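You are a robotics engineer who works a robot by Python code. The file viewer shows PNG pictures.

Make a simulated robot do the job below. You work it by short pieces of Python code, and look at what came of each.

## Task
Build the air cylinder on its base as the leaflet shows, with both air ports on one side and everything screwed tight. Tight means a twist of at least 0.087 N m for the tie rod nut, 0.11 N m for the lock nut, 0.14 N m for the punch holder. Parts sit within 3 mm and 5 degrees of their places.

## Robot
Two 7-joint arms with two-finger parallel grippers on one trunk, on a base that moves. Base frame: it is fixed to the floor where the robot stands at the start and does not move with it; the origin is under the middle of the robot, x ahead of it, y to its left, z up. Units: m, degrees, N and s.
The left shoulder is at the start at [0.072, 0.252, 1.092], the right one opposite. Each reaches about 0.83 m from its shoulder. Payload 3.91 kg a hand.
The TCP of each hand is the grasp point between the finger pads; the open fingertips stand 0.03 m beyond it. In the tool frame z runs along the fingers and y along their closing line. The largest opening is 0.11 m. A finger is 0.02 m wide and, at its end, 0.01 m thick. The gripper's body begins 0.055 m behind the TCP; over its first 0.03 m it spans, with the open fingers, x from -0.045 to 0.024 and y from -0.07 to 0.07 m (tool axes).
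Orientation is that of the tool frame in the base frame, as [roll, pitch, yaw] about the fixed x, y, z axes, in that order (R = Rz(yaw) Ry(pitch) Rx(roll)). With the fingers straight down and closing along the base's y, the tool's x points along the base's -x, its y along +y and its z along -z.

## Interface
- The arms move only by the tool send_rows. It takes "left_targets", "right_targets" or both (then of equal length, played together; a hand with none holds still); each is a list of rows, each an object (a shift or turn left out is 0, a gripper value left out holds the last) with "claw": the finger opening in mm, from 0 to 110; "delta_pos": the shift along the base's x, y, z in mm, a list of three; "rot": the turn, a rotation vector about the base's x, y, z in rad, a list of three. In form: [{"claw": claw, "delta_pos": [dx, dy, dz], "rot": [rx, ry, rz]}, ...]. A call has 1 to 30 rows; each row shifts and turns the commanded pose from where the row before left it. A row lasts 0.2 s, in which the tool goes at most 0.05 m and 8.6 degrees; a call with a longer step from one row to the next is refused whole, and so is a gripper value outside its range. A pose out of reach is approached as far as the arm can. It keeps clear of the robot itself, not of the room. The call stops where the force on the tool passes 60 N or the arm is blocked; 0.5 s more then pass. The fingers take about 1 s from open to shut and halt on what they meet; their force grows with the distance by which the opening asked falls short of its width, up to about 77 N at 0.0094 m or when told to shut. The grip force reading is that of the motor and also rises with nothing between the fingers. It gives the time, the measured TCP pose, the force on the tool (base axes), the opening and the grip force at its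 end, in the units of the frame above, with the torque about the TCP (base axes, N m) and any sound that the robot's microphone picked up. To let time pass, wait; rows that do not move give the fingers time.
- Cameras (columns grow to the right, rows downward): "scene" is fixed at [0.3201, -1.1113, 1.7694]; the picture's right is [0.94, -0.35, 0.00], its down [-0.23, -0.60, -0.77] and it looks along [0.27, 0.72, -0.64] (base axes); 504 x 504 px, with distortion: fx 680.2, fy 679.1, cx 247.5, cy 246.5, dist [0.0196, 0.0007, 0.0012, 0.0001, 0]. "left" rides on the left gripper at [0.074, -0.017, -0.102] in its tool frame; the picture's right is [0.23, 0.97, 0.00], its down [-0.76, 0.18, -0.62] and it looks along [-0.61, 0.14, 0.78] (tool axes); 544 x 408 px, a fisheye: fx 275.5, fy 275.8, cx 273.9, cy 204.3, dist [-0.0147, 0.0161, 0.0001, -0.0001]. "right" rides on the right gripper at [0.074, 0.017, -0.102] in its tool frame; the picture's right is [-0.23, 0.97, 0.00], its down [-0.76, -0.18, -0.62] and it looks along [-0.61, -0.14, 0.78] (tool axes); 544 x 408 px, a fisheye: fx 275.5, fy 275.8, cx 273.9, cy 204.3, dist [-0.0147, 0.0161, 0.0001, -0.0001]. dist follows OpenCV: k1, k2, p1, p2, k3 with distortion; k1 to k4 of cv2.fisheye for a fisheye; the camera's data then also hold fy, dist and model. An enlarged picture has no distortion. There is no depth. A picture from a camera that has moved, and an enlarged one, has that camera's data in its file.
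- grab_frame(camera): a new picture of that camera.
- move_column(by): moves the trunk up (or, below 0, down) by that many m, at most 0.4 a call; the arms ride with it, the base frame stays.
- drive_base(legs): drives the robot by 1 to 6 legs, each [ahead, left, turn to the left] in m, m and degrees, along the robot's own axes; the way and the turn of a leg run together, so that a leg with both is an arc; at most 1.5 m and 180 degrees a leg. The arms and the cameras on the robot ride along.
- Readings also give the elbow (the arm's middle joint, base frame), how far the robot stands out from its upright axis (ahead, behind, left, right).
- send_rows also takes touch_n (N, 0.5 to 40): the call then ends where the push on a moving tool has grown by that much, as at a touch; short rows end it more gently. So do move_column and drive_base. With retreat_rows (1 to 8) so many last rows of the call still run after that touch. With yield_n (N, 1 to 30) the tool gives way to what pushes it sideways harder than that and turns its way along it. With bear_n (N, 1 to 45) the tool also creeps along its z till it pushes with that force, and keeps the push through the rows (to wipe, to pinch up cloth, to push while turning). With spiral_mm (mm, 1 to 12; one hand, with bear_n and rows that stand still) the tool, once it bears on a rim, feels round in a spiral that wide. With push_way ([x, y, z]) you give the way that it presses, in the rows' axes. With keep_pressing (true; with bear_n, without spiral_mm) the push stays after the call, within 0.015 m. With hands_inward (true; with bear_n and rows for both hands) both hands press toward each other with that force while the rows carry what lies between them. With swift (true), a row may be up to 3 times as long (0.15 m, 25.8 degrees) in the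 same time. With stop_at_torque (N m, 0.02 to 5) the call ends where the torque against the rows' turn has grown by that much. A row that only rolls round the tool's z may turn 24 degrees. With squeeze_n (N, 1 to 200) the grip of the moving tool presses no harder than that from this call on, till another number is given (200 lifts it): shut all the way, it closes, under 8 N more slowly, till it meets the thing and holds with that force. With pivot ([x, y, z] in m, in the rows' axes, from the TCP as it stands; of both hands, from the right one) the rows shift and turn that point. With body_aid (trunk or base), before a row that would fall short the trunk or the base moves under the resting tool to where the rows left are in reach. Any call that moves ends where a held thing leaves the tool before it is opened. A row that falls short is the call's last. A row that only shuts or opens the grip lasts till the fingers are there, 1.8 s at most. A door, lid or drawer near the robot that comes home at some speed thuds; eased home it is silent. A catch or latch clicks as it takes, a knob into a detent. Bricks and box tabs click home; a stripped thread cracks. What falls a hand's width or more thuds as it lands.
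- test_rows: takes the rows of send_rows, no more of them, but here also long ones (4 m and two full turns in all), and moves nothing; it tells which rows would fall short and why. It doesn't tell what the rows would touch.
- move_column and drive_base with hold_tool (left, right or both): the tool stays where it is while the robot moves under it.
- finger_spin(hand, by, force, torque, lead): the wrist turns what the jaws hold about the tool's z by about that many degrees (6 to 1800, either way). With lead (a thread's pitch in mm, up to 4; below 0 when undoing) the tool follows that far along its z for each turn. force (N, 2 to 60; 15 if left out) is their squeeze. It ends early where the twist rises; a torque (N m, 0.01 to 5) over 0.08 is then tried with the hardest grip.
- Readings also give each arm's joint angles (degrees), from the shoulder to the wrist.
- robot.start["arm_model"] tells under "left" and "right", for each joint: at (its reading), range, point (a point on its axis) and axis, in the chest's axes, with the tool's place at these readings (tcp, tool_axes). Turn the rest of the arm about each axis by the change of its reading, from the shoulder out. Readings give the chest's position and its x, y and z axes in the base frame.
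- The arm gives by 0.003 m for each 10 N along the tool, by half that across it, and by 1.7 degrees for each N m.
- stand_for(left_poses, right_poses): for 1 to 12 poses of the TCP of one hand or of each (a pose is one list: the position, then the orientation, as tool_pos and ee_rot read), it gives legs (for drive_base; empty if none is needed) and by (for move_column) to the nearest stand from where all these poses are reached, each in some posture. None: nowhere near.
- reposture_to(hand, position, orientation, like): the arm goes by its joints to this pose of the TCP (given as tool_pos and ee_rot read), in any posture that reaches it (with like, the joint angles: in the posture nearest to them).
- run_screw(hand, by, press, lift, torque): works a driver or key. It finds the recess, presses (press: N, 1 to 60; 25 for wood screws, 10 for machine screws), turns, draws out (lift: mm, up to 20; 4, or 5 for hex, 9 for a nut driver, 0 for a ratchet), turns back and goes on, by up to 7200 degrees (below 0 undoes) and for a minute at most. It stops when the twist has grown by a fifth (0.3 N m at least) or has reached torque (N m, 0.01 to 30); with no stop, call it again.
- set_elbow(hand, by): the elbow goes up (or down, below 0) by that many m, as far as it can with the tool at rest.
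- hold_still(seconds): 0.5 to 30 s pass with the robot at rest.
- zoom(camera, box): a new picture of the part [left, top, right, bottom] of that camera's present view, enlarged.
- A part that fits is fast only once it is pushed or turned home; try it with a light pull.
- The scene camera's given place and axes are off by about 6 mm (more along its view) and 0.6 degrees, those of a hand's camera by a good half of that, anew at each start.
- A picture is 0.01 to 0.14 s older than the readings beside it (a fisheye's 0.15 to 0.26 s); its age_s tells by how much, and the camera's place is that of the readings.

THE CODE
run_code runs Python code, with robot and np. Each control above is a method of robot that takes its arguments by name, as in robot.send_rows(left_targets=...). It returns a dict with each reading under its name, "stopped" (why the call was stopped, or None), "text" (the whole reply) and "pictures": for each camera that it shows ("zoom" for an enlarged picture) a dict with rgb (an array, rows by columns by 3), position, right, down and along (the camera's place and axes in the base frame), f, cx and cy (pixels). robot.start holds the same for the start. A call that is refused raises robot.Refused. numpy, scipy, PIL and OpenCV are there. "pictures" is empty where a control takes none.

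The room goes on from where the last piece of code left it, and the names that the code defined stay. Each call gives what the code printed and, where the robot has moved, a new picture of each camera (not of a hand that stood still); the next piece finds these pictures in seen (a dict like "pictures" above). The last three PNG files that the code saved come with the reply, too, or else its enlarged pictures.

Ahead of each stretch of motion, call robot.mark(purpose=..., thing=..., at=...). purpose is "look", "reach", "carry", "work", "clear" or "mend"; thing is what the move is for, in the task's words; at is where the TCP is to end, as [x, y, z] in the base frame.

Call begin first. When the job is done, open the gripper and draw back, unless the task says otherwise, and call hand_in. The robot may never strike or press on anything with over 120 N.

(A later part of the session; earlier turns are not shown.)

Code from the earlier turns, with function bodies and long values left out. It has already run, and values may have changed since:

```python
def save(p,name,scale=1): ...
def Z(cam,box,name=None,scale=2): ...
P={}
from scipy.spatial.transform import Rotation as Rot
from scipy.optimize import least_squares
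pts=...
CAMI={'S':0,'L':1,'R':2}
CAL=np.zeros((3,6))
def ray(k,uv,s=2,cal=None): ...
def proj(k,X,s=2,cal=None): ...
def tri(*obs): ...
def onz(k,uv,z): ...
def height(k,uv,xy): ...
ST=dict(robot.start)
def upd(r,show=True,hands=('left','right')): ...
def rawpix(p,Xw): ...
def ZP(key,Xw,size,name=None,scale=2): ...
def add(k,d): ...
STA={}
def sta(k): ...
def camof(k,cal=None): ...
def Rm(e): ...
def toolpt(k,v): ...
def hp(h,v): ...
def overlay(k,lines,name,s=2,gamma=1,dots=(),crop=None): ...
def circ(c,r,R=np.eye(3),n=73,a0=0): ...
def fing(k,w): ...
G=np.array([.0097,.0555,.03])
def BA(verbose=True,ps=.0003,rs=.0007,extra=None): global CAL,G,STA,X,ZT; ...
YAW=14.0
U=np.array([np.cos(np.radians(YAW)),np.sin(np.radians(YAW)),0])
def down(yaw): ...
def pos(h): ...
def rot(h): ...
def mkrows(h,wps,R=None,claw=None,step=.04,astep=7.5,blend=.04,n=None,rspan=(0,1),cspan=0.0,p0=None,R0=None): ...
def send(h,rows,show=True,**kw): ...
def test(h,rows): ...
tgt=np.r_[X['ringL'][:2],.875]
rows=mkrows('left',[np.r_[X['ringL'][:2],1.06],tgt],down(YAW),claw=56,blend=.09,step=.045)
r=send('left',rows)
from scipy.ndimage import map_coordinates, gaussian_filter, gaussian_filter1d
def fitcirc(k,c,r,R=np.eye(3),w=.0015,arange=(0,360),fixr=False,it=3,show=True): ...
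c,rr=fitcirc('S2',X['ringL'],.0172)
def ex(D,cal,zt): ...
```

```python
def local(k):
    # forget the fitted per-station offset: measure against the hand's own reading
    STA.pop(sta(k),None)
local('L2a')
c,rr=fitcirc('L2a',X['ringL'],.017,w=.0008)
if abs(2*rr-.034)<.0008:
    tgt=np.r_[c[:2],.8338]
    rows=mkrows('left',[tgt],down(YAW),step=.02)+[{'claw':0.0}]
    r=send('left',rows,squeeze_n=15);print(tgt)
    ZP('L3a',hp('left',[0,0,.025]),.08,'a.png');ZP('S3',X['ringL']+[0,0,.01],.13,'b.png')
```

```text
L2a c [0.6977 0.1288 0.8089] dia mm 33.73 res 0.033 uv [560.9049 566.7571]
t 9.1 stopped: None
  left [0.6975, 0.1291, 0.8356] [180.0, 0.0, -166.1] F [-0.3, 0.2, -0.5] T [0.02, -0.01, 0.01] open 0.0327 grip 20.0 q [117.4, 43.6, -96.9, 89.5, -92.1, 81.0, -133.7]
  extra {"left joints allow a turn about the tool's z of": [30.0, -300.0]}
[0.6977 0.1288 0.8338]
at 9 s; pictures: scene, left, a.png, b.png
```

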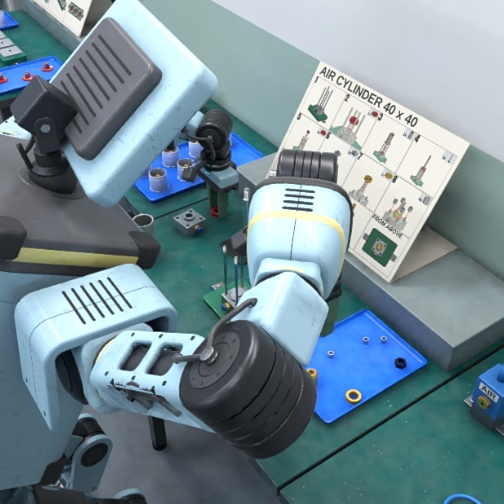

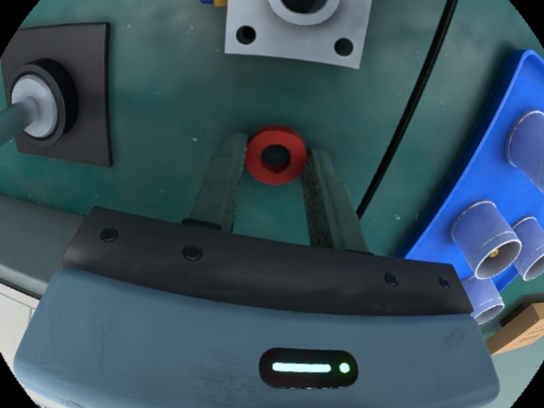

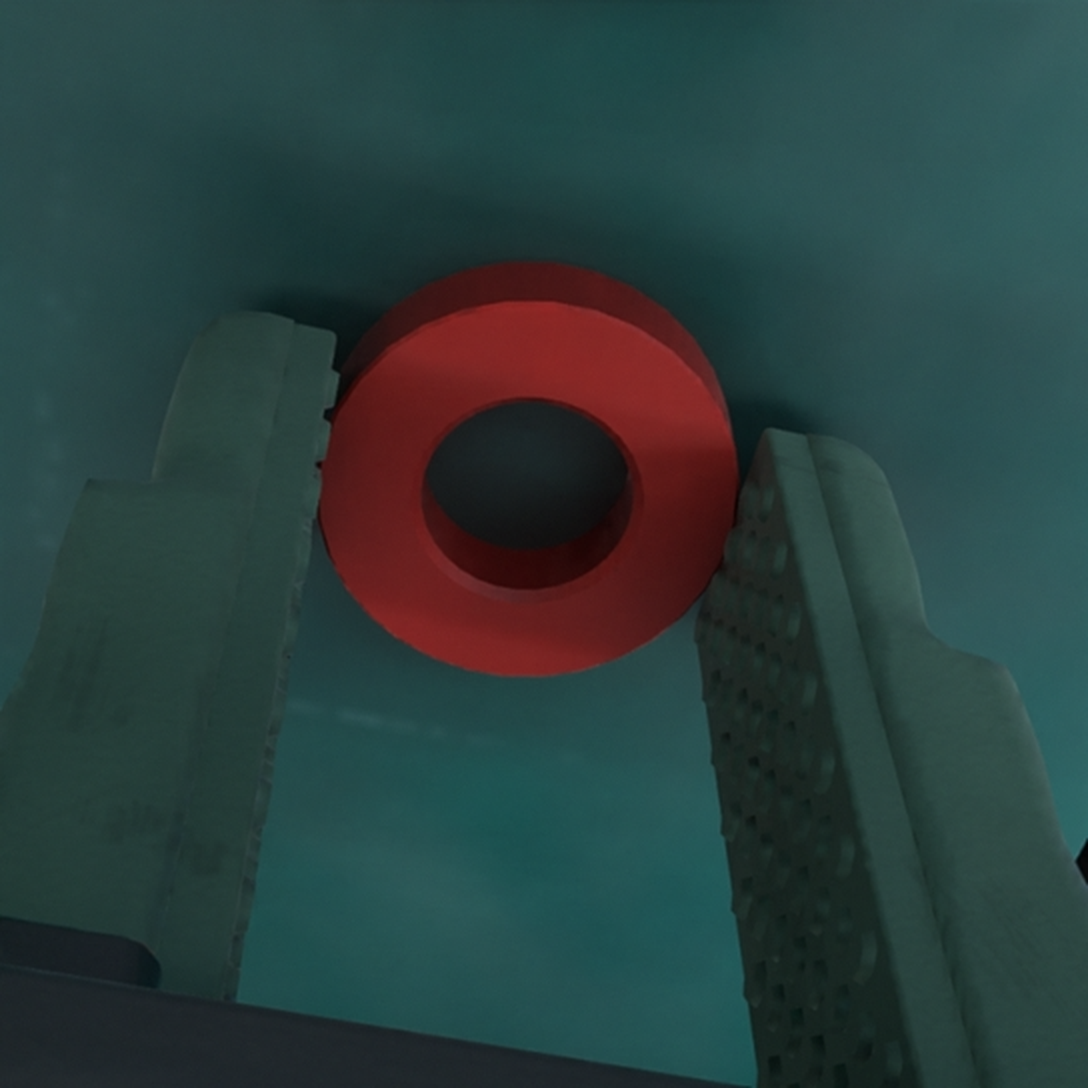

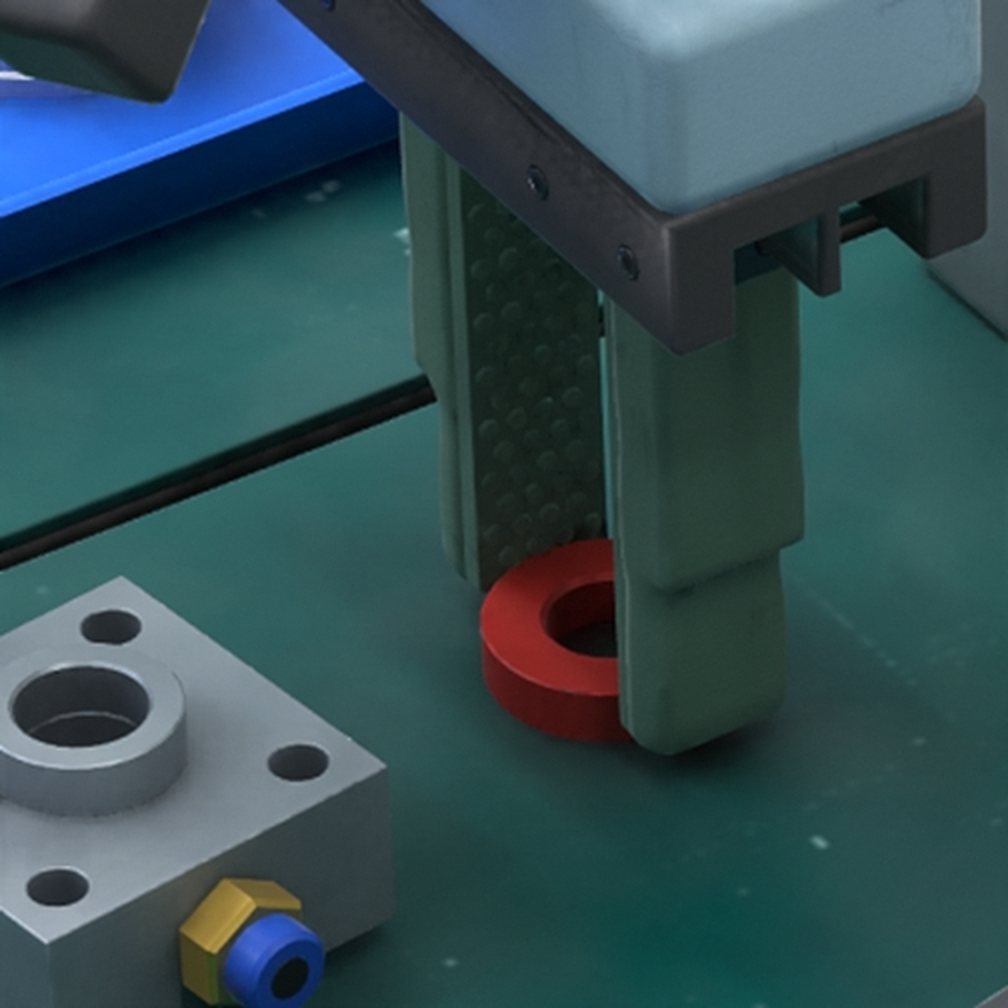

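```python
def intool(k,c): return (np.array(c)-P[k]['tcp'])@Rm(P[k]['rot'])
def bysize(k,c,r,rtrue):
    o,_=camof(k);return o+(c-o)*rtrue/r
c,rr=fitcirc('L3a',onz('L3a',(528,490),.8089),.017,w=.001)
c2=bysize('L3a',c,rr,.017);print(intool('L3a',c),intool('L3a',c2),c2)
overlay('L3a',[circ(c,rr),circ(c-[0,0,.008],rr)]+fing('L3a',.0327+.002),'a.png',gamma=.7)
P['S3']['tcp']=pos('left');P['S3']['rot']=np.array(ST['left_ee_rot'])
overlay('S3',[circ(c,rr),circ(c-[0,0,.008],rr)]+fing('S3',.0327+.002),'b.png',gamma=.7)
for k in ['L1a','L2a','L3a']: print(intool(k,P[k]['position']), Rot.from_matrix(Rm(P[k]['rot']).T@P[k]['R0']).as_rotvec())
```

```text
L3a c [0.698  0.1276 0.8089] dia mm 33.74 res 0.05 uv [527.0597 501.8946]
[-0.0002 -0.0016  0.0267] [-0.0007 -0.0014  0.0277] [0.6985 0.1279 0.8079]
[ 0.0757 -0.0179 -0.1021] [-0.5685 -0.4522  1.2862]
[ 0.0749 -0.0187 -0.1027] [-0.5669 -0.4498  1.287 ]
[ 0.074  -0.0195 -0.1008] [-0.5682 -0.4502  1.2859]
at 9 s; pictures: a.png, b.png
```

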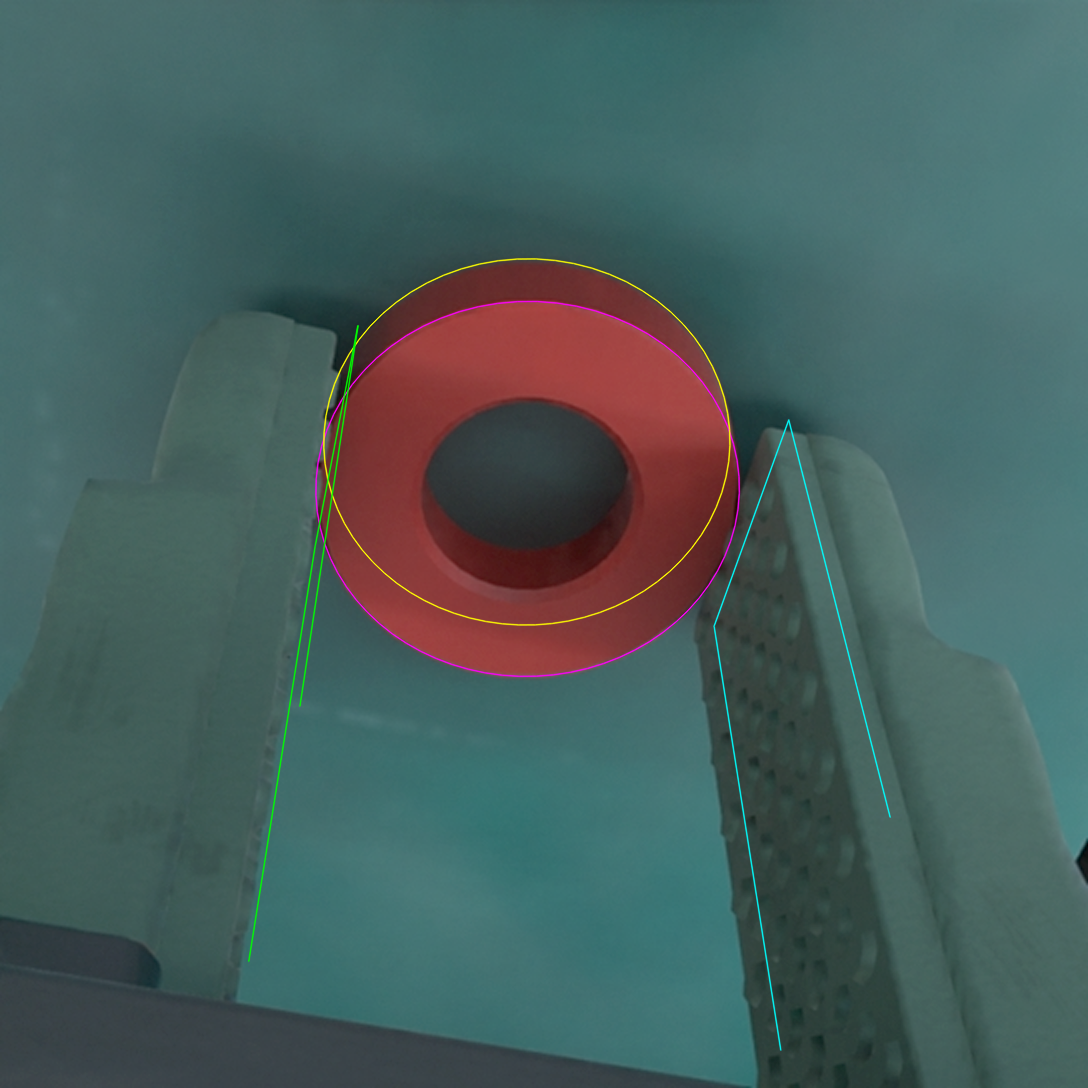

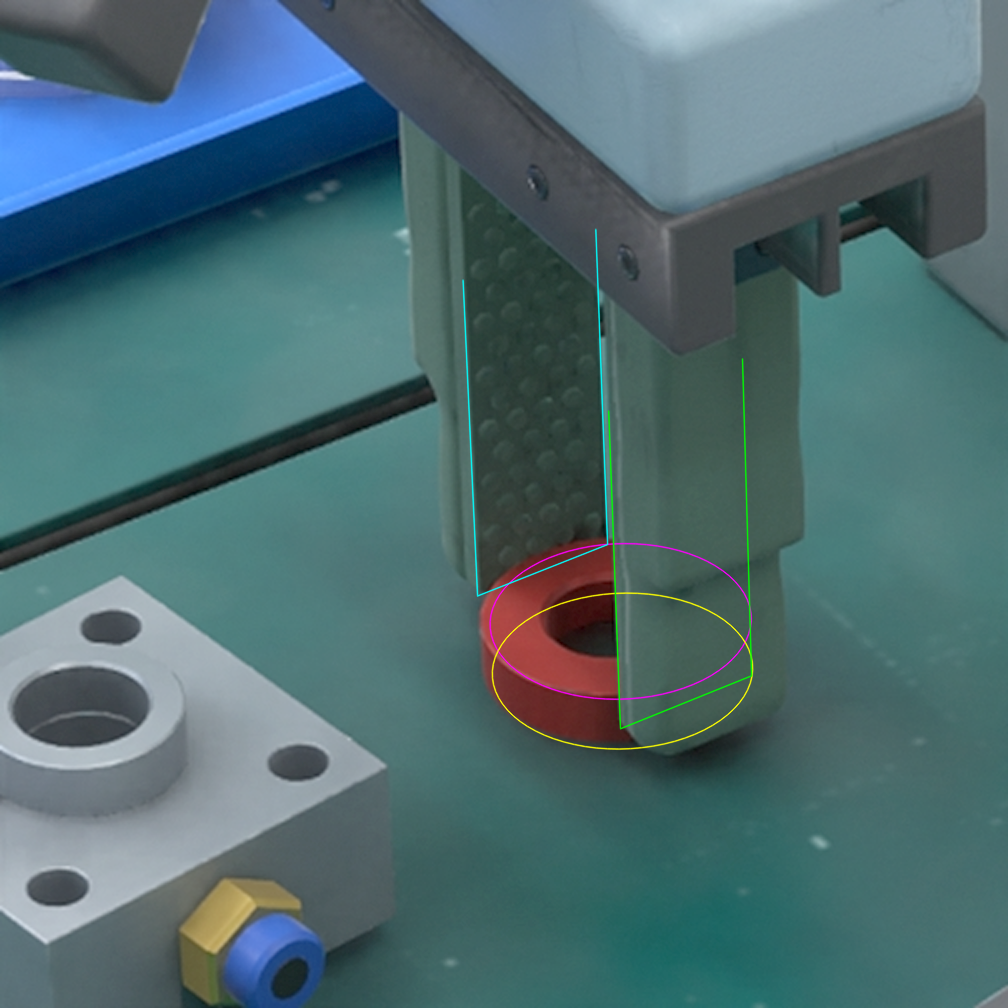

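```python
OFFS={'L':[np.array([.0747,-.0202,-.1026])]+[intool(k,P[k]['position']) for k in ['L1a','L2a','L3a']],'R':[np.array([.0737,.016,-.0995]),intool('R1a',P['R1a']['position'])]}
print(OFFS)
CT={c:np.mean(OFFS[c],0) for c in 'LR'}
def settcp(k):
    p=P[k];p.setdefault('tcp_read',p['tcp']);p['tcp']=p['position']-Rm(p['rot'])@CT[k[0]]
for k in P:
    if k[0] in 'LR' and 'tcp' in P[k]: settcp(k)
_ZP=ZP
def ZP(key,Xw,size,name=None,scale=2):
    p=_ZP(key,Xw,size,name,scale)
    if key[0] in 'LR':
        o=intool(key,p['position'])
        if np.linalg.norm(o-OFFS[key[0]][-1])>1e-5: OFFS[key[0]].append(o)
        settcp(key)
    return p
add('L2a',dict(ringL=(560.9,566.8)))
BA(extra=ex,ps=.0006,rs=.0007)
B=(X['rNR']+X['rNL']+X['rFR']+X['rFL'])/4;print('B',B)
tgt=np.r_[B[:2],1.012]
rows=mkrows('left',[pos('left')+[-.003,-.01,.215],np.r_[B[:2]+[.004,.02],1.05],tgt],down(YAW),step=.04,blend=.06)
if 'every row' in test('left',rows):
    robot.mark(purpose='carry',thing='first red bumper ring',at=[*B[:2].tolist(),.909])
    r=send('left',rows);print(tgt)
    ZP('L4a',hp('left',[0.005,0,.06]),.12,'a.png');ZP('S4',B+[0,0,-.02],.2,'b.png')
```

```text
{'L': [array([ 0.0747, -0.0202, -0.1026]), array([ 0.0757, -0.0179, -0.1021]), array([ 0.0749, -0.0187, -0.1027]), array([ 0.074 , -0.0195, -0.1008])], 'R': [array([ 0.0737,  0.016 , -0.0995]), array([ 0.0728,  0.0156, -0.0995])]}
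cost 57.56098068285347 zt 0.8002152777153408 0.0015650172865033431 G [0.0096 0.056  0.03  ]
[[ 5.5373 -7.3184 -1.7174 -2.7511  2.1062  2.3487]
 [-3.3693  3.5802 -1.4932  0.2136  3.4832  0.3609]
 [-2.9906 -3.6944 -0.8479 -1.6466 -0.4156  5.4313]]
[[0.879  1.0596 1.0501 1.5876 1.449  1.8145]
 [1.1277 1.0781 1.0337 0.2263 0.5108 1.4318]
 [1.1461 1.0753 0.9837 0.2179 0.4996 1.3796]]
L0 [-0.281   0.2983  0.0192  0.6104  0.0706 -0.779 ]
L1 [ 0.0612 -0.2204  0.0711 -0.6623  0.4887  1.257 ]
L2 [ 0.1477 -0.0286 -0.0404 -0.1798 -0.6292 -0.8156]
R0 [ 0.0806 -0.1174 -0.212   0.0304 -0.3349 -0.348 ]
R1 [-0.1242  0.0128  0.4839  0.0658  0.1992  0.9259]
capboss [0.6175 0.0994 0.8359] []
caph1 [0.5929 0.1101 0.8283] []
caph2 [0.6068 0.0747 0.8283] []
caph3 [0.6422 0.0888 0.8283] []
caph4 [0.6282 0.1241 0.8283] []
ringL [0.6963 0.1292 0.808 ] []
stand1 [0.6622 0.0167 0.804 ] []
stand2 [ 0.7692 -0.0476  0.8047] []
boss [ 0.6358 -0.19    0.844 ] [('R1a', 2.2)]
bolt1 [ 0.6545 -0.2647  0.8066] []
bolt2 [ 0.6171 -0.1153  0.8065] [('L0b', 2.3)]
punch [ 0.6893 -0.4137  0.8345] []
yellow [ 0.7455 -0.4709  0.8128] []
n1 [ 0.689  -0.3622  0.8152] []
n2 [ 0.7499 -0.3705  0.8152] []
wb1 [ 0.5773 -0.3954  0.8009] []
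rNR [ 0.622 -0.213  0.96 ] []
rNL [ 0.6128 -0.1762  0.96  ] []
rFR [ 0.6588 -0.2039  0.96  ] []
ptop [ 0.7151 -0.0164  0.961 ] []
n3 [ 0.8265 -0.3624  0.8153] []
n4 [ 0.8589 -0.3726  0.8153] []
lock [ 0.8605 -0.4324  0.8146] []
ringR [ 0.8069 -0.2489  0.808 ] []
rFL [ 0.6496 -0.1669  0.96  ] []
B [ 0.6358 -0.19    0.96  ]
test: every row is in reach
t 12.5 stopped: None
  left [0.6351, -0.1903, 1.0098] [180.0, 0.1, -166.1] F [0.0, -0.1, -0.7] T [-0.01, -0.01, -0.02] open 0.0328 grip 13.9 q [135.5, 8.8, -88.2, 97.4, -74.7, 92.1, -90.8]
  extra {"left joints allow a turn about the tool's z of": [80.0, -280.0]}
[ 0.6358 -0.19    1.012 ]
at 13 s; pictures: scene, left, a.png, b.png
```

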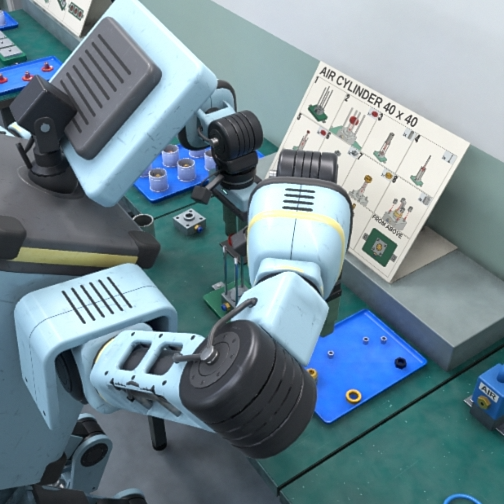

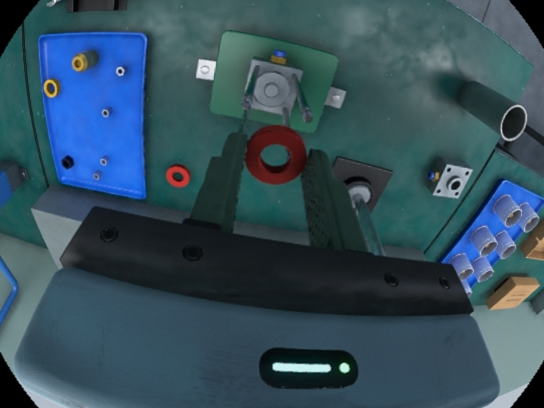

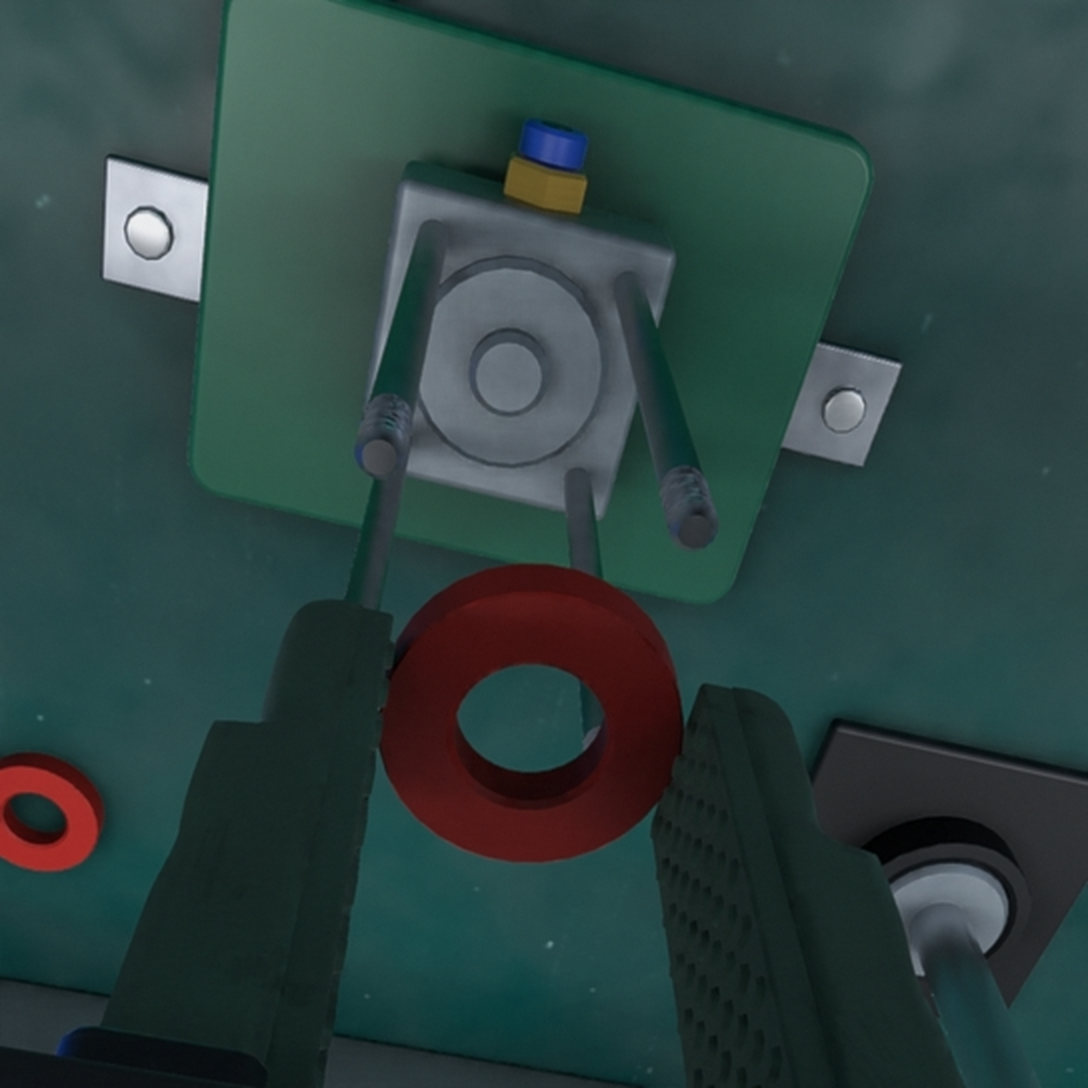

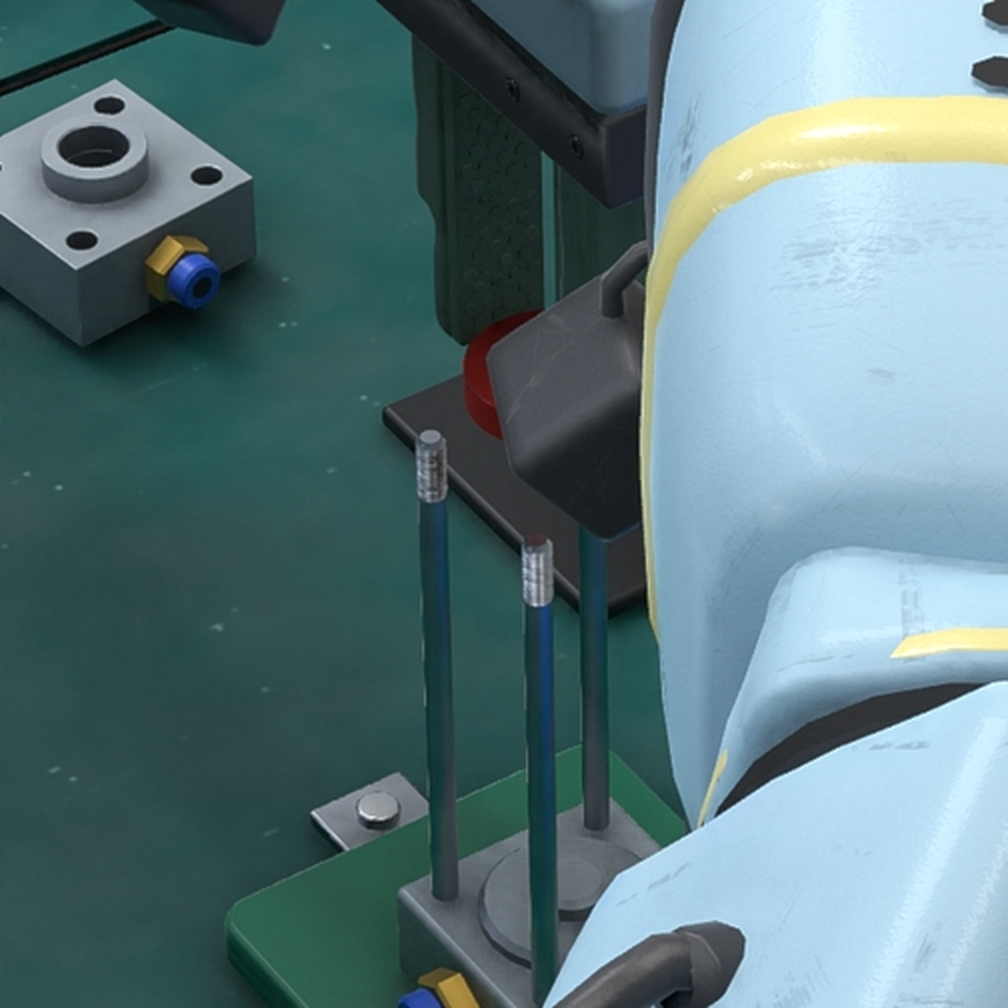

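```python
ZP('L4b',[.76,-.36,.81],.26,'b.png');ZP('L4c',[.60,.07,.83],.22,'c.png')
add('L4a',dict(rNR=(378,457),rNL=(695,531),bolt1=(148,233),bolt2=(844,410),boss=(508,377),speck10=(43,201),speck9=(549,944)))
def pnp(obs,rs=.001,ps=.002,show=True):
    # obs: {key:{name or tuple(X):uv}} of one station
    k0=list(obs)[0];base=CAL[CAMI[k0[0]]]
    def f(v):
        r=[v/np.array([rs]*3+[ps]*3)]
        for k in obs:
            for n,uv in obs[k].items(): r.append((proj(k,X[n] if isinstance(n,str) else np.array(n),cal=base+v)-uv)/P[k].get('sig',1.))
        return np.concatenate(r)
    s=least_squares(f,np.zeros(6),x_scale=.001,loss='soft_l1',f_scale=1.5);STA[sta(k0)]=s.x
    if show: print('pnp',s.x*1e3,'res',np.round(s.fun[6:],1))
    return truetcp(k0)
def truetcp(k):
    o1,R1=camof(k);o0,R0=camof(k,CAL[CAMI[k[0]]]);return o1+R1@R0.T@(P[k]['tcp']-o0)
def obsof(k): return {n:uv for n in pts for kk,uv in pts[n] if kk==k and n in X}
T=pnp({'L4a':obsof('L4a')});print('true tcp',T,'cam-derived',P['L4a']['tcp'],'read',pos('left'))
c,rr=fitcirc('L4a',T-[0,0,.0275],.017,w=.0008,arange=(-110,130));print(c-T,bysize('L4a',c,rr,.0169)-T)
overlay('L4a',[circ(c,rr),circ(c-[0,0,.008],rr),circ(X['boss'],.0065)],'a.png',gamma=.7)
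```

```text
pnp [-0.6391 -0.4349 -0.7762  2.6504  2.1286 -1.427 ] res [   1.    -1.    -0.7    1.6    1.9    0.8 -169.3 -237.5   -1.     2.2    0.5   -0.2   -0.1   -0.3]
true tcp [ 0.6352 -0.187   1.0108] cam-derived [ 0.6356 -0.1897  1.0083] read [ 0.6351 -0.1903  1.0098]
L4a c [ 0.6346 -0.187   0.9833] dia mm 34.05 res 0.052 uv [530.3634 736.3675]
[-0.0005 -0.     -0.0275] [-0.001  -0.0003 -0.0265]
at 13 s; pictures: b.png, c.png, a.png
```

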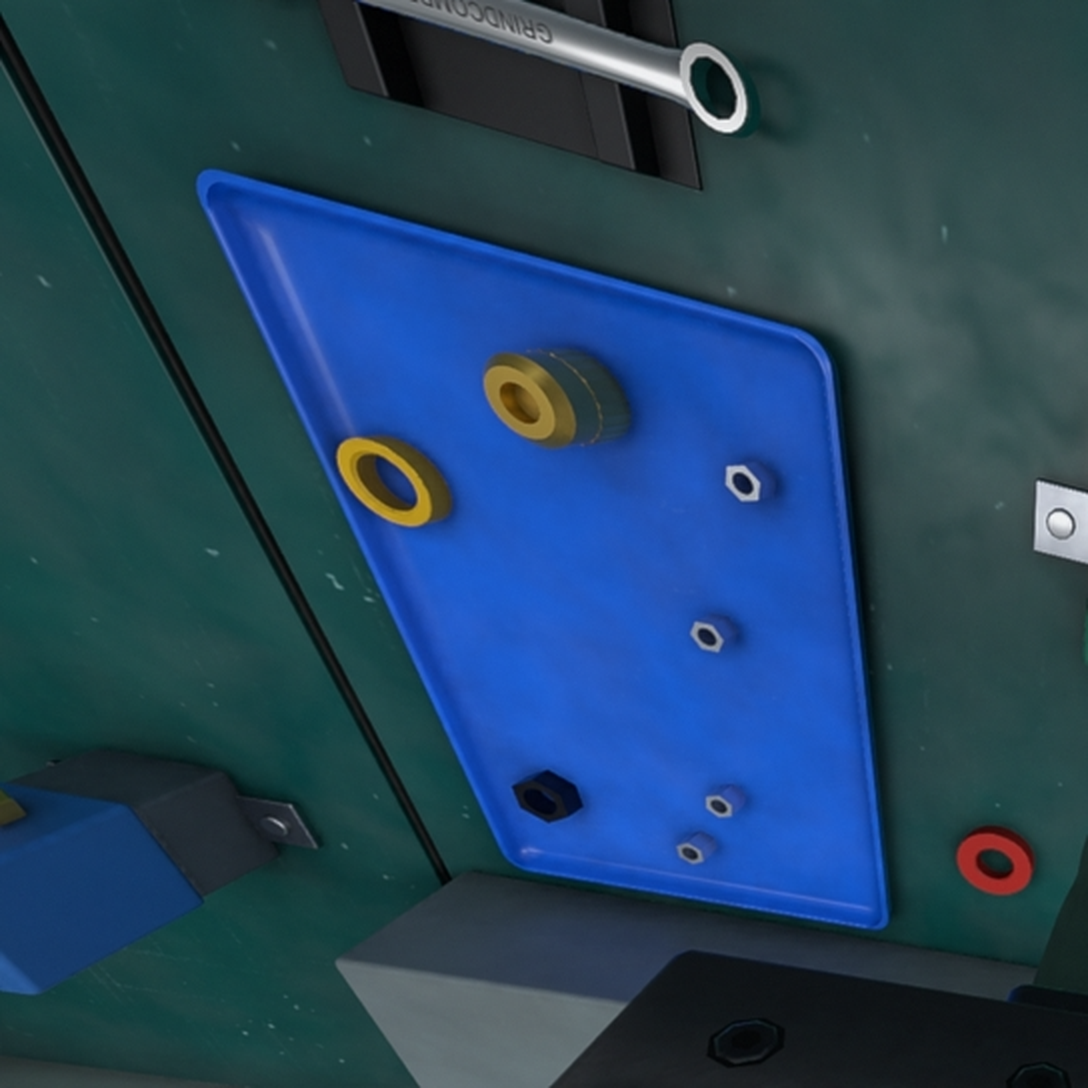

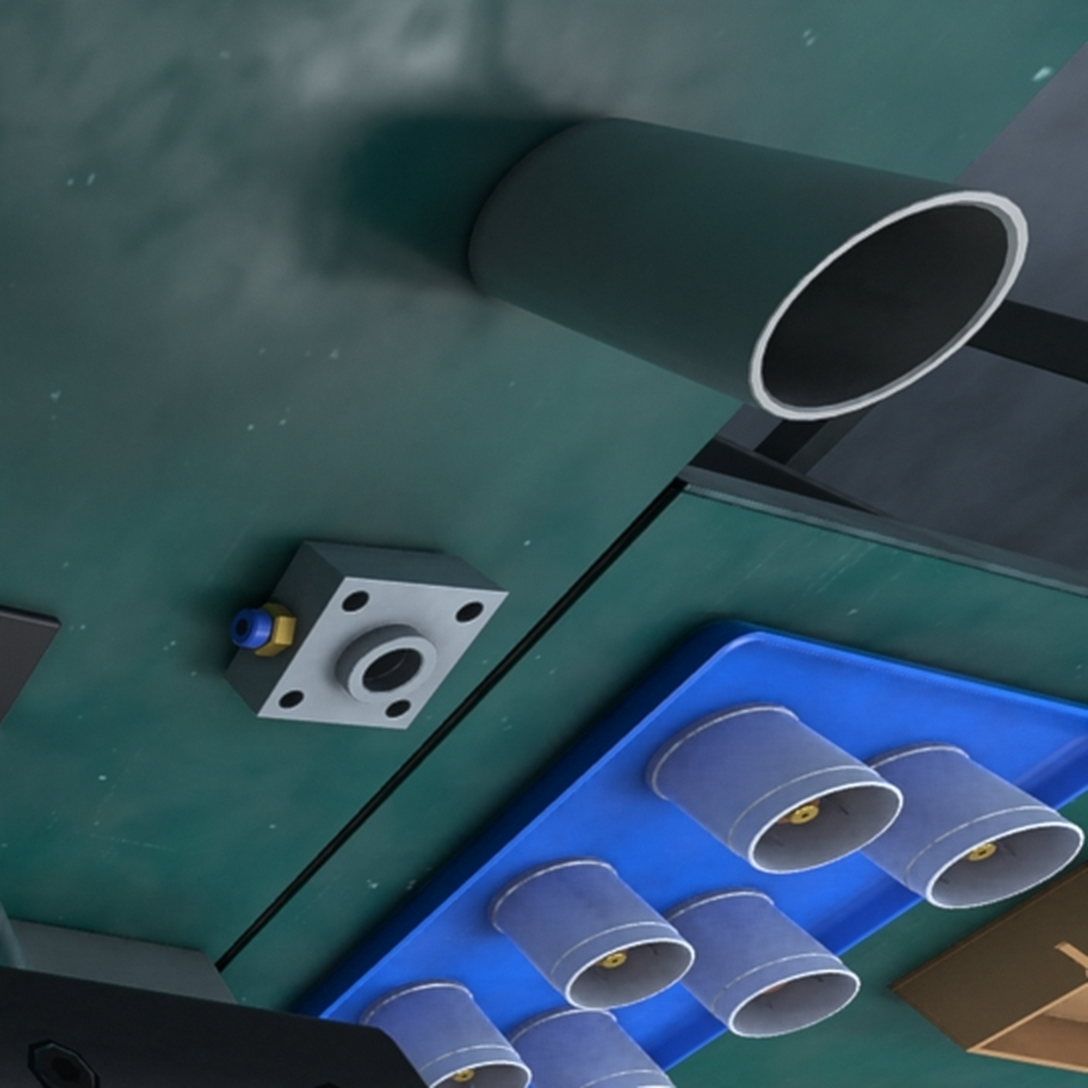

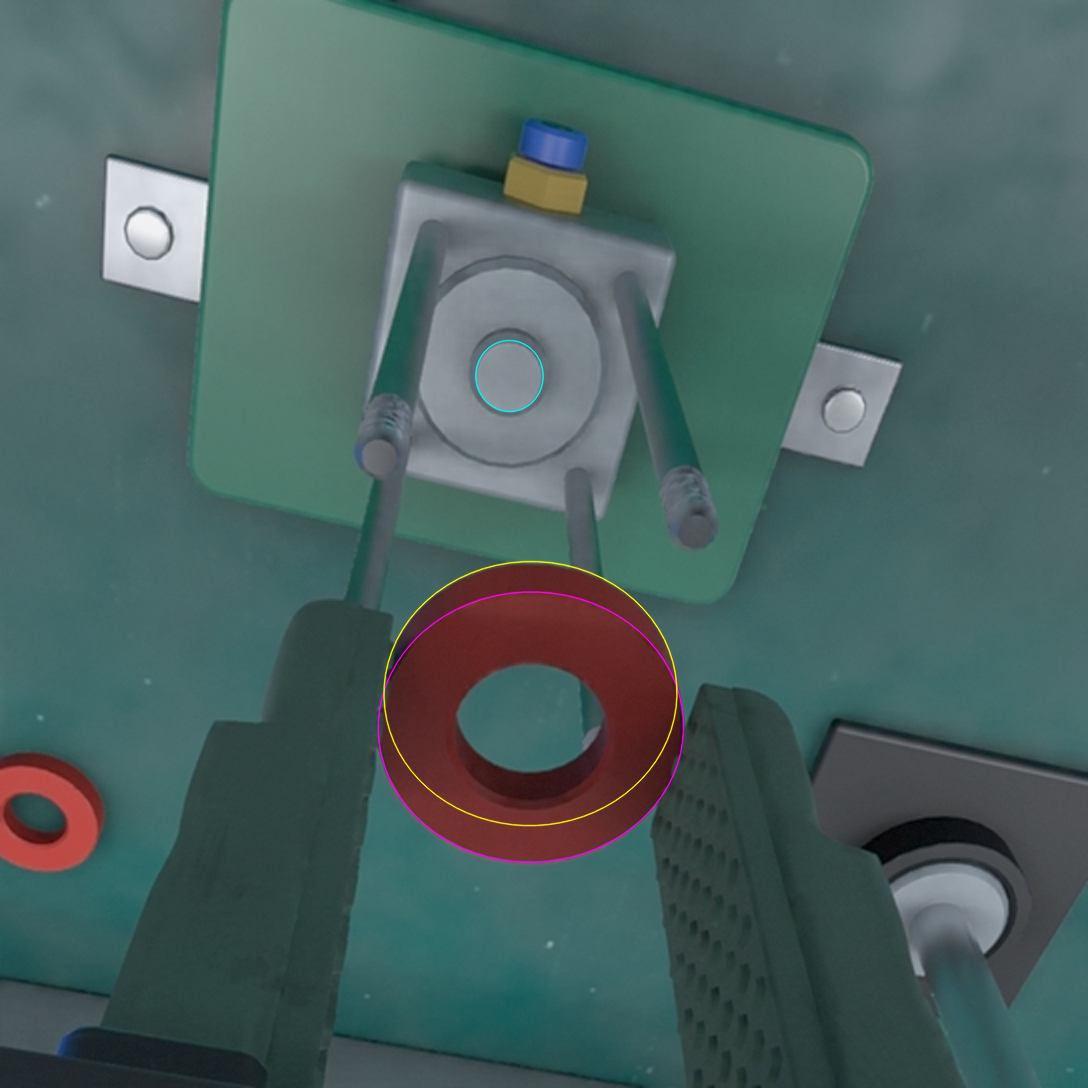

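```python
pts['speck9']=[o for o in pts['speck9'] if o[0]!='L4a']
add('L4b',dict(punch=(519,402),n1=(743,483),n2=(707,636),n3=(719,805),n4=(690,853),yellow=(384,483),ringR=(993,864),bolt1=(1059,523),speck6=(944,233)))
add('L4c',dict(caph2=(355,601),caph1=(469,612),caph3=(291,699),caph4=(398,708),capboss=(392,669),speck1=(102,778),speck3=(251,427),speck2=(55,396)))
BA(extra=ex,ps=.0012,rs=.0015)
B=(X['rNR']+X['rNL']+X['rFR']+X['rFL'])/4;print('B',B,'tcp',truetcp('L4a'))
for k in ['L1a','L2a','L4a','R1a']: print(k,(truetcp(k)-P[k]['tcp'])*1e3,(truetcp(k)-P[k]['tcp_read'])*1e3)
```

```text
cost 62.64285190565371 zt 0.7989503830007663 0.0016099174296721089 G [0.0096 0.0558 0.0299]
[[ 5.478  -8.0391 -1.1352 -1.2575  3.0137  2.6862]
 [-3.386   4.2522 -1.7632  0.1286  3.3966  0.9931]
 [-2.0719 -3.3072 -1.2521 -1.7036 -0.3462  5.982 ]]
[[0.909  1.2809 1.1927 1.8272 1.5407 2.2975]
 [1.3904 1.3968 1.3016 0.2682 0.5233 1.3663]
 [1.4604 1.5271 1.346  0.2785 0.5132 1.3086]]
L0 [-0.4101  0.151   0.2644  0.3521 -0.3559 -0.8194]
L1 [ 1.012  -0.3214  0.7409 -1.2419  0.5332  1.7358]
L2 [ 0.3134 -0.1016 -0.0769 -0.3422 -0.939  -0.4893]
L4 [-1.5987  0.9202 -0.8419  1.9585  1.8599 -1.7506]
R0 [-0.0547 -0.7688 -0.0875  0.0005 -0.4394 -0.0481]
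R1 [-0.0691  0.1107  1.0464 -0.4081  0.0306  1.7834]
capboss [0.6179 0.0994 0.8346] []
caph1 [0.5933 0.1101 0.827 ] []
caph2 [0.6072 0.0747 0.827 ] []
caph3 [0.6426 0.0887 0.827 ] []
caph4 [0.6286 0.1241 0.827 ] []
ringL [0.6967 0.1293 0.8067] []
stand1 [0.6626 0.0166 0.8027] []
stand2 [ 0.7696 -0.0476  0.8033] []
boss [ 0.6363 -0.1903  0.8428] [('R1a', 2.3)]
bolt1 [ 0.6548 -0.265   0.8053] []
bolt2 [ 0.6175 -0.1155  0.8053] [('L0b', 2.4)]
punch [ 0.6898 -0.4141  0.8332] []
yellow [ 0.7459 -0.4712  0.8115] []
n1 [ 0.6895 -0.3624  0.8138] []
n2 [ 0.7503 -0.3707  0.8138] []
wb1 [ 0.5777 -0.3958  0.7997] []
rNR [ 0.6226 -0.2133  0.9588] []
rNL [ 0.6133 -0.1764  0.9588] []
rFR [ 0.6594 -0.2041  0.9588] []
ptop [ 0.7157 -0.0165  0.9598] []
n3 [ 0.8269 -0.3627  0.8138] []
n4 [ 0.8593 -0.3729  0.8139] []
lock [ 0.861  -0.4327  0.8131] []
ringR [ 0.8074 -0.2493  0.8067] []
rFL [ 0.6501 -0.1672  0.9588] []
B [ 0.6363 -0.1903  0.9588] tcp [ 0.6351 -0.1876  1.0109]
L1a [ 1.826  -0.5028 -1.0954] [ 0.666   0.3855 -1.0454]
L2a [-0.7926 -0.8044 -0.2253] [-0.9526 -0.416   0.4247]
L4a [-0.4746  2.0819  2.6474] [0.0382 2.713  1.1281]
R1a [ 1.1474 -0.3771 -1.3699] [ 1.6266 -0.4456 -1.3701]
at 13 s; pictures: none, as the robot has not moved
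```

```python
def rel(h,ds,**kw):
    p=pos(h);return mkrows(h,[p+np.array(d) for d in ds],**kw)
T=truetcp('L4a');d=np.r_[B[:2]-(T[:2]+[-.0007,-.0001]),0]
rows=rel('left',[d+[0,0,-.012],d+[0,0,B[2]-.055+.022-T[2]]],step=.018)
r=send('left',rows)
ZP('L5a',[B[0],B[1],.87],.11,'a.png');ZP('S5',B+[0,0,-.05],.18,'b.png');ZP('R5',B+[0,0,-.04],.18,'c.png')
```

```text
t 14.2 stopped: None
  left [0.6383, -0.1925, 0.9246] [179.9, 0.1, -165.7] F [0.0, 0.0, 0.3] T [0.01, 0.0, 0.03] open 0.0328 grip 13.3 q [129.4, 8.3, -95.3, 99.5, -82.0, 84.6, -89.0]
  extra {"left joints allow a turn about the tool's z of": [80.0, -280.0]}
at 14 s; pictures: scene, left, a.png, b.png, c.png
```

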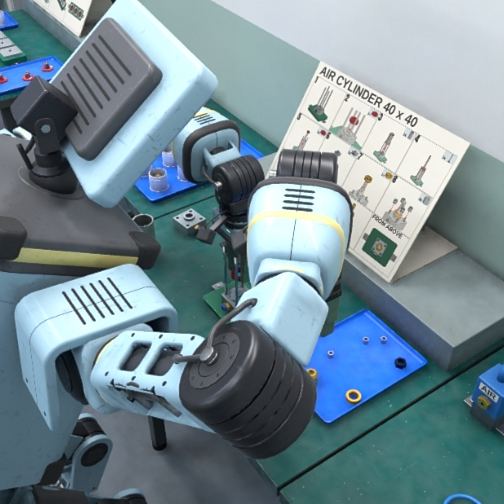

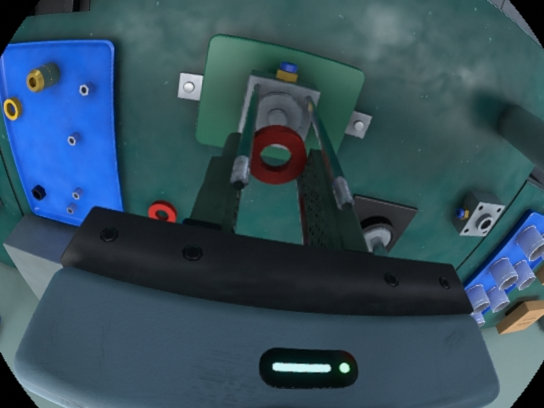

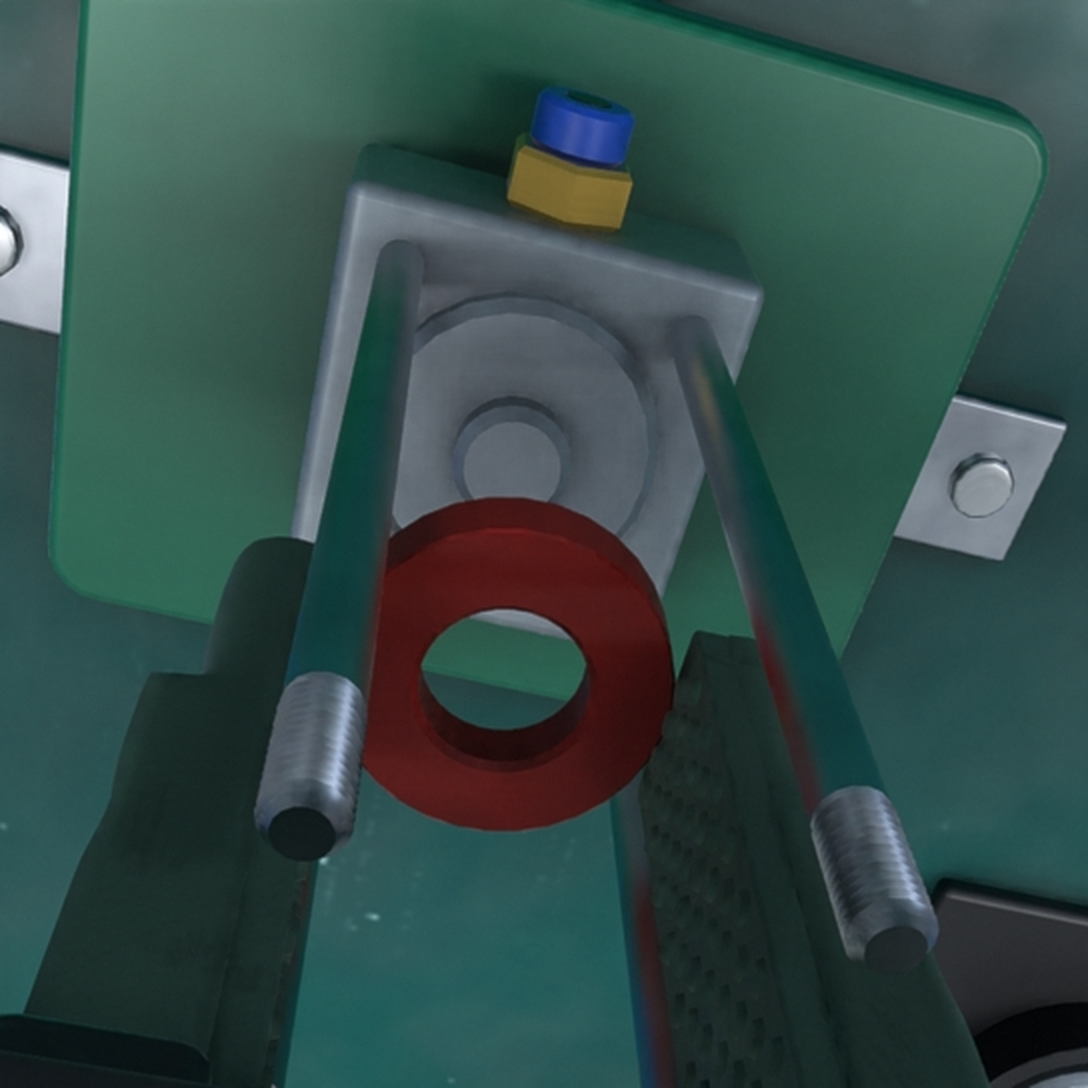

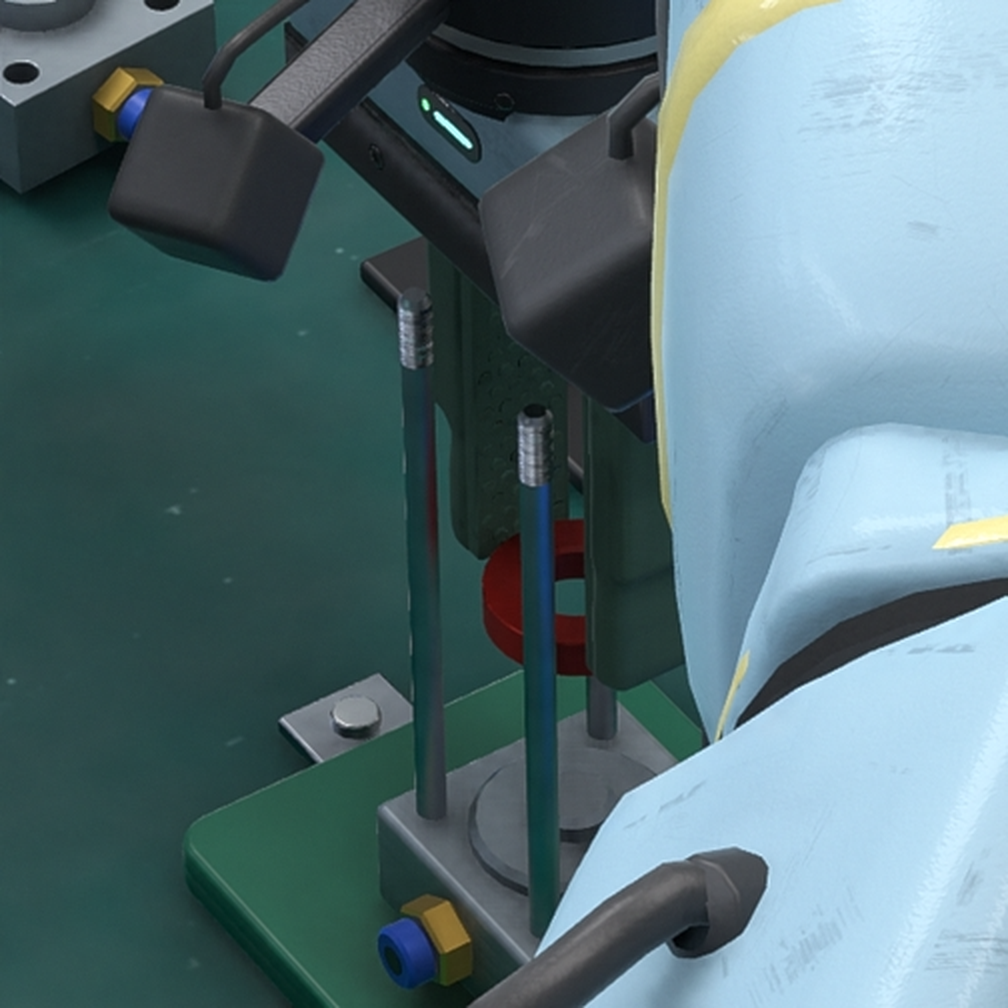

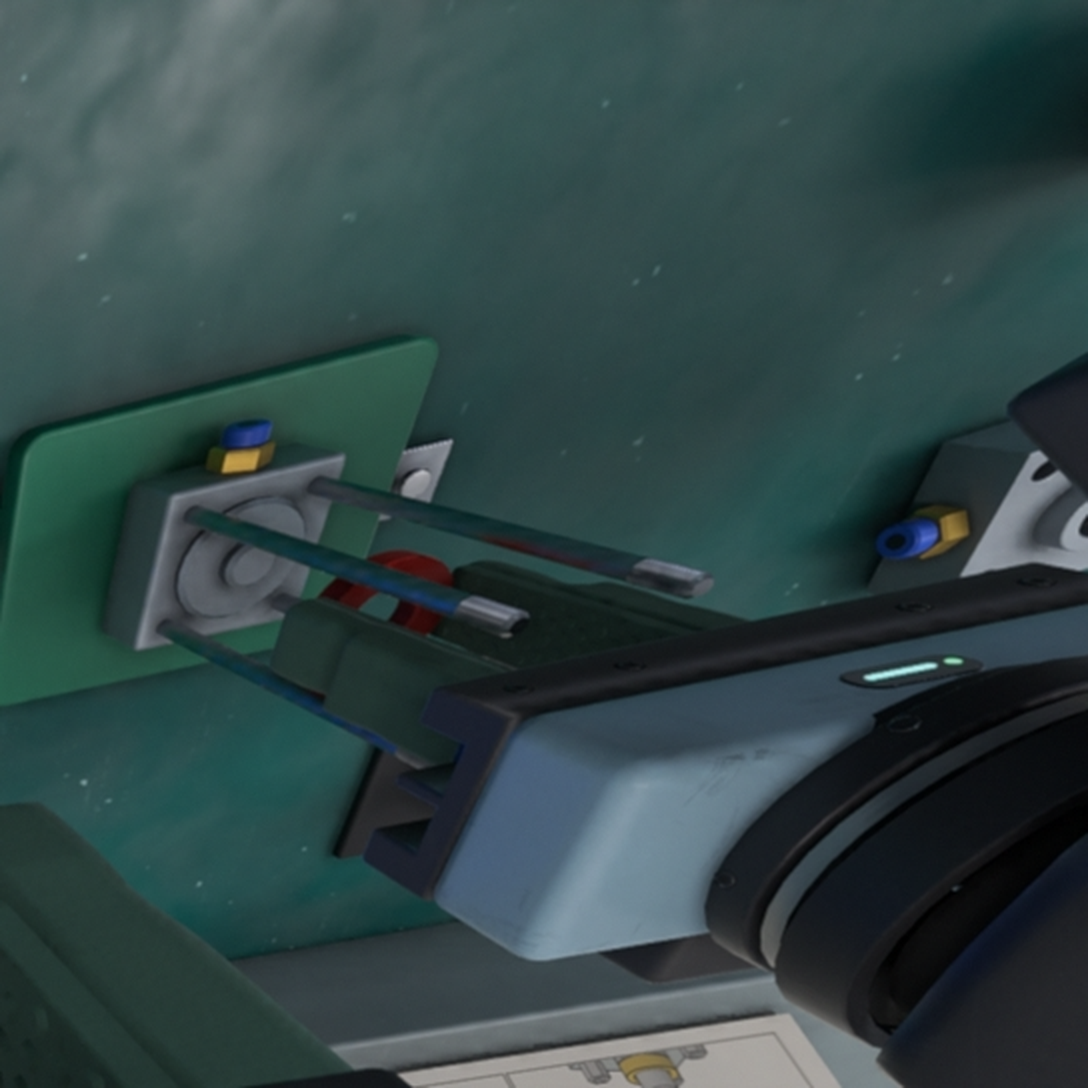

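```python
P['L5a']['sig']=1.5
add('L5a',dict(rNR=(301,833),rNL=(896,949),bolt2=(982,487),boss=(512,469)))
T=pnp({'L5a':obsof('L5a')},rs=.0015,ps=.003);print('true tcp',T,'cam-derived',P['L5a']['tcp'],'read',pos('left'))
print(proj('L5a',X['speck9']))
c,rr=fitcirc('L5a',T-[0,0,.027],.017,w=.0008,arange=(-50,230));print(c-T,bysize('L5a',c,rr,.0169)-T,'ring-B',c-B)
cb,rb=fitcirc('L5a',X['boss'],.0062,w=.0007,arange=(60,330));print('boss',cb-B)
overlay('L5a',[circ(c,rr),circ(c-[0,0,.008],rr),circ(X['boss'],.0062),circ(np.r_[c[:2],X['boss'][2]],.0085)],'a.png',gamma=.7)
overlay('S5',[circ(c,rr),circ(c-[0,0,.008],rr)],'b.png',gamma=.7,dots=[X['rNR'],X['rNL']],crop=(350,250,750,750))
overlay('R5',[circ(c,rr),circ(c-[0,0,.008],rr)],'c.png',gamma=.7,dots=[X['rNR'],X['rNL'],X['boss']],crop=(150,400,750,750))
```

```text
pnp [-0.3864  0.3912  1.3373  1.3957  1.6673 -3.5142] res [-0.4 -1.1  0.8  1.6  0.1 -0.2 -0.2  0.2]
true tcp [ 0.6376 -0.1913  0.9284] cam-derived [ 0.639  -0.1922  0.9246] read [ 0.6383 -0.1925  0.9246]
[320.1122 858.0313]
L5a c [ 0.6368 -0.1917  0.9014] dia mm 33.85 res 0.04 uv [503.4333 689.7795]
[-0.0008 -0.0003 -0.027 ] [-0.0009 -0.0004 -0.0268] ring-B [ 0.0004 -0.0014 -0.0574]
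L5a c [ 0.6366 -0.1901  0.8428] dia mm 12.6 res 0.028 uv [511.5995 469.6092]
boss [ 0.0002  0.0002 -0.116 ]
at 14 s; pictures: a.png, b.png, c.png
```

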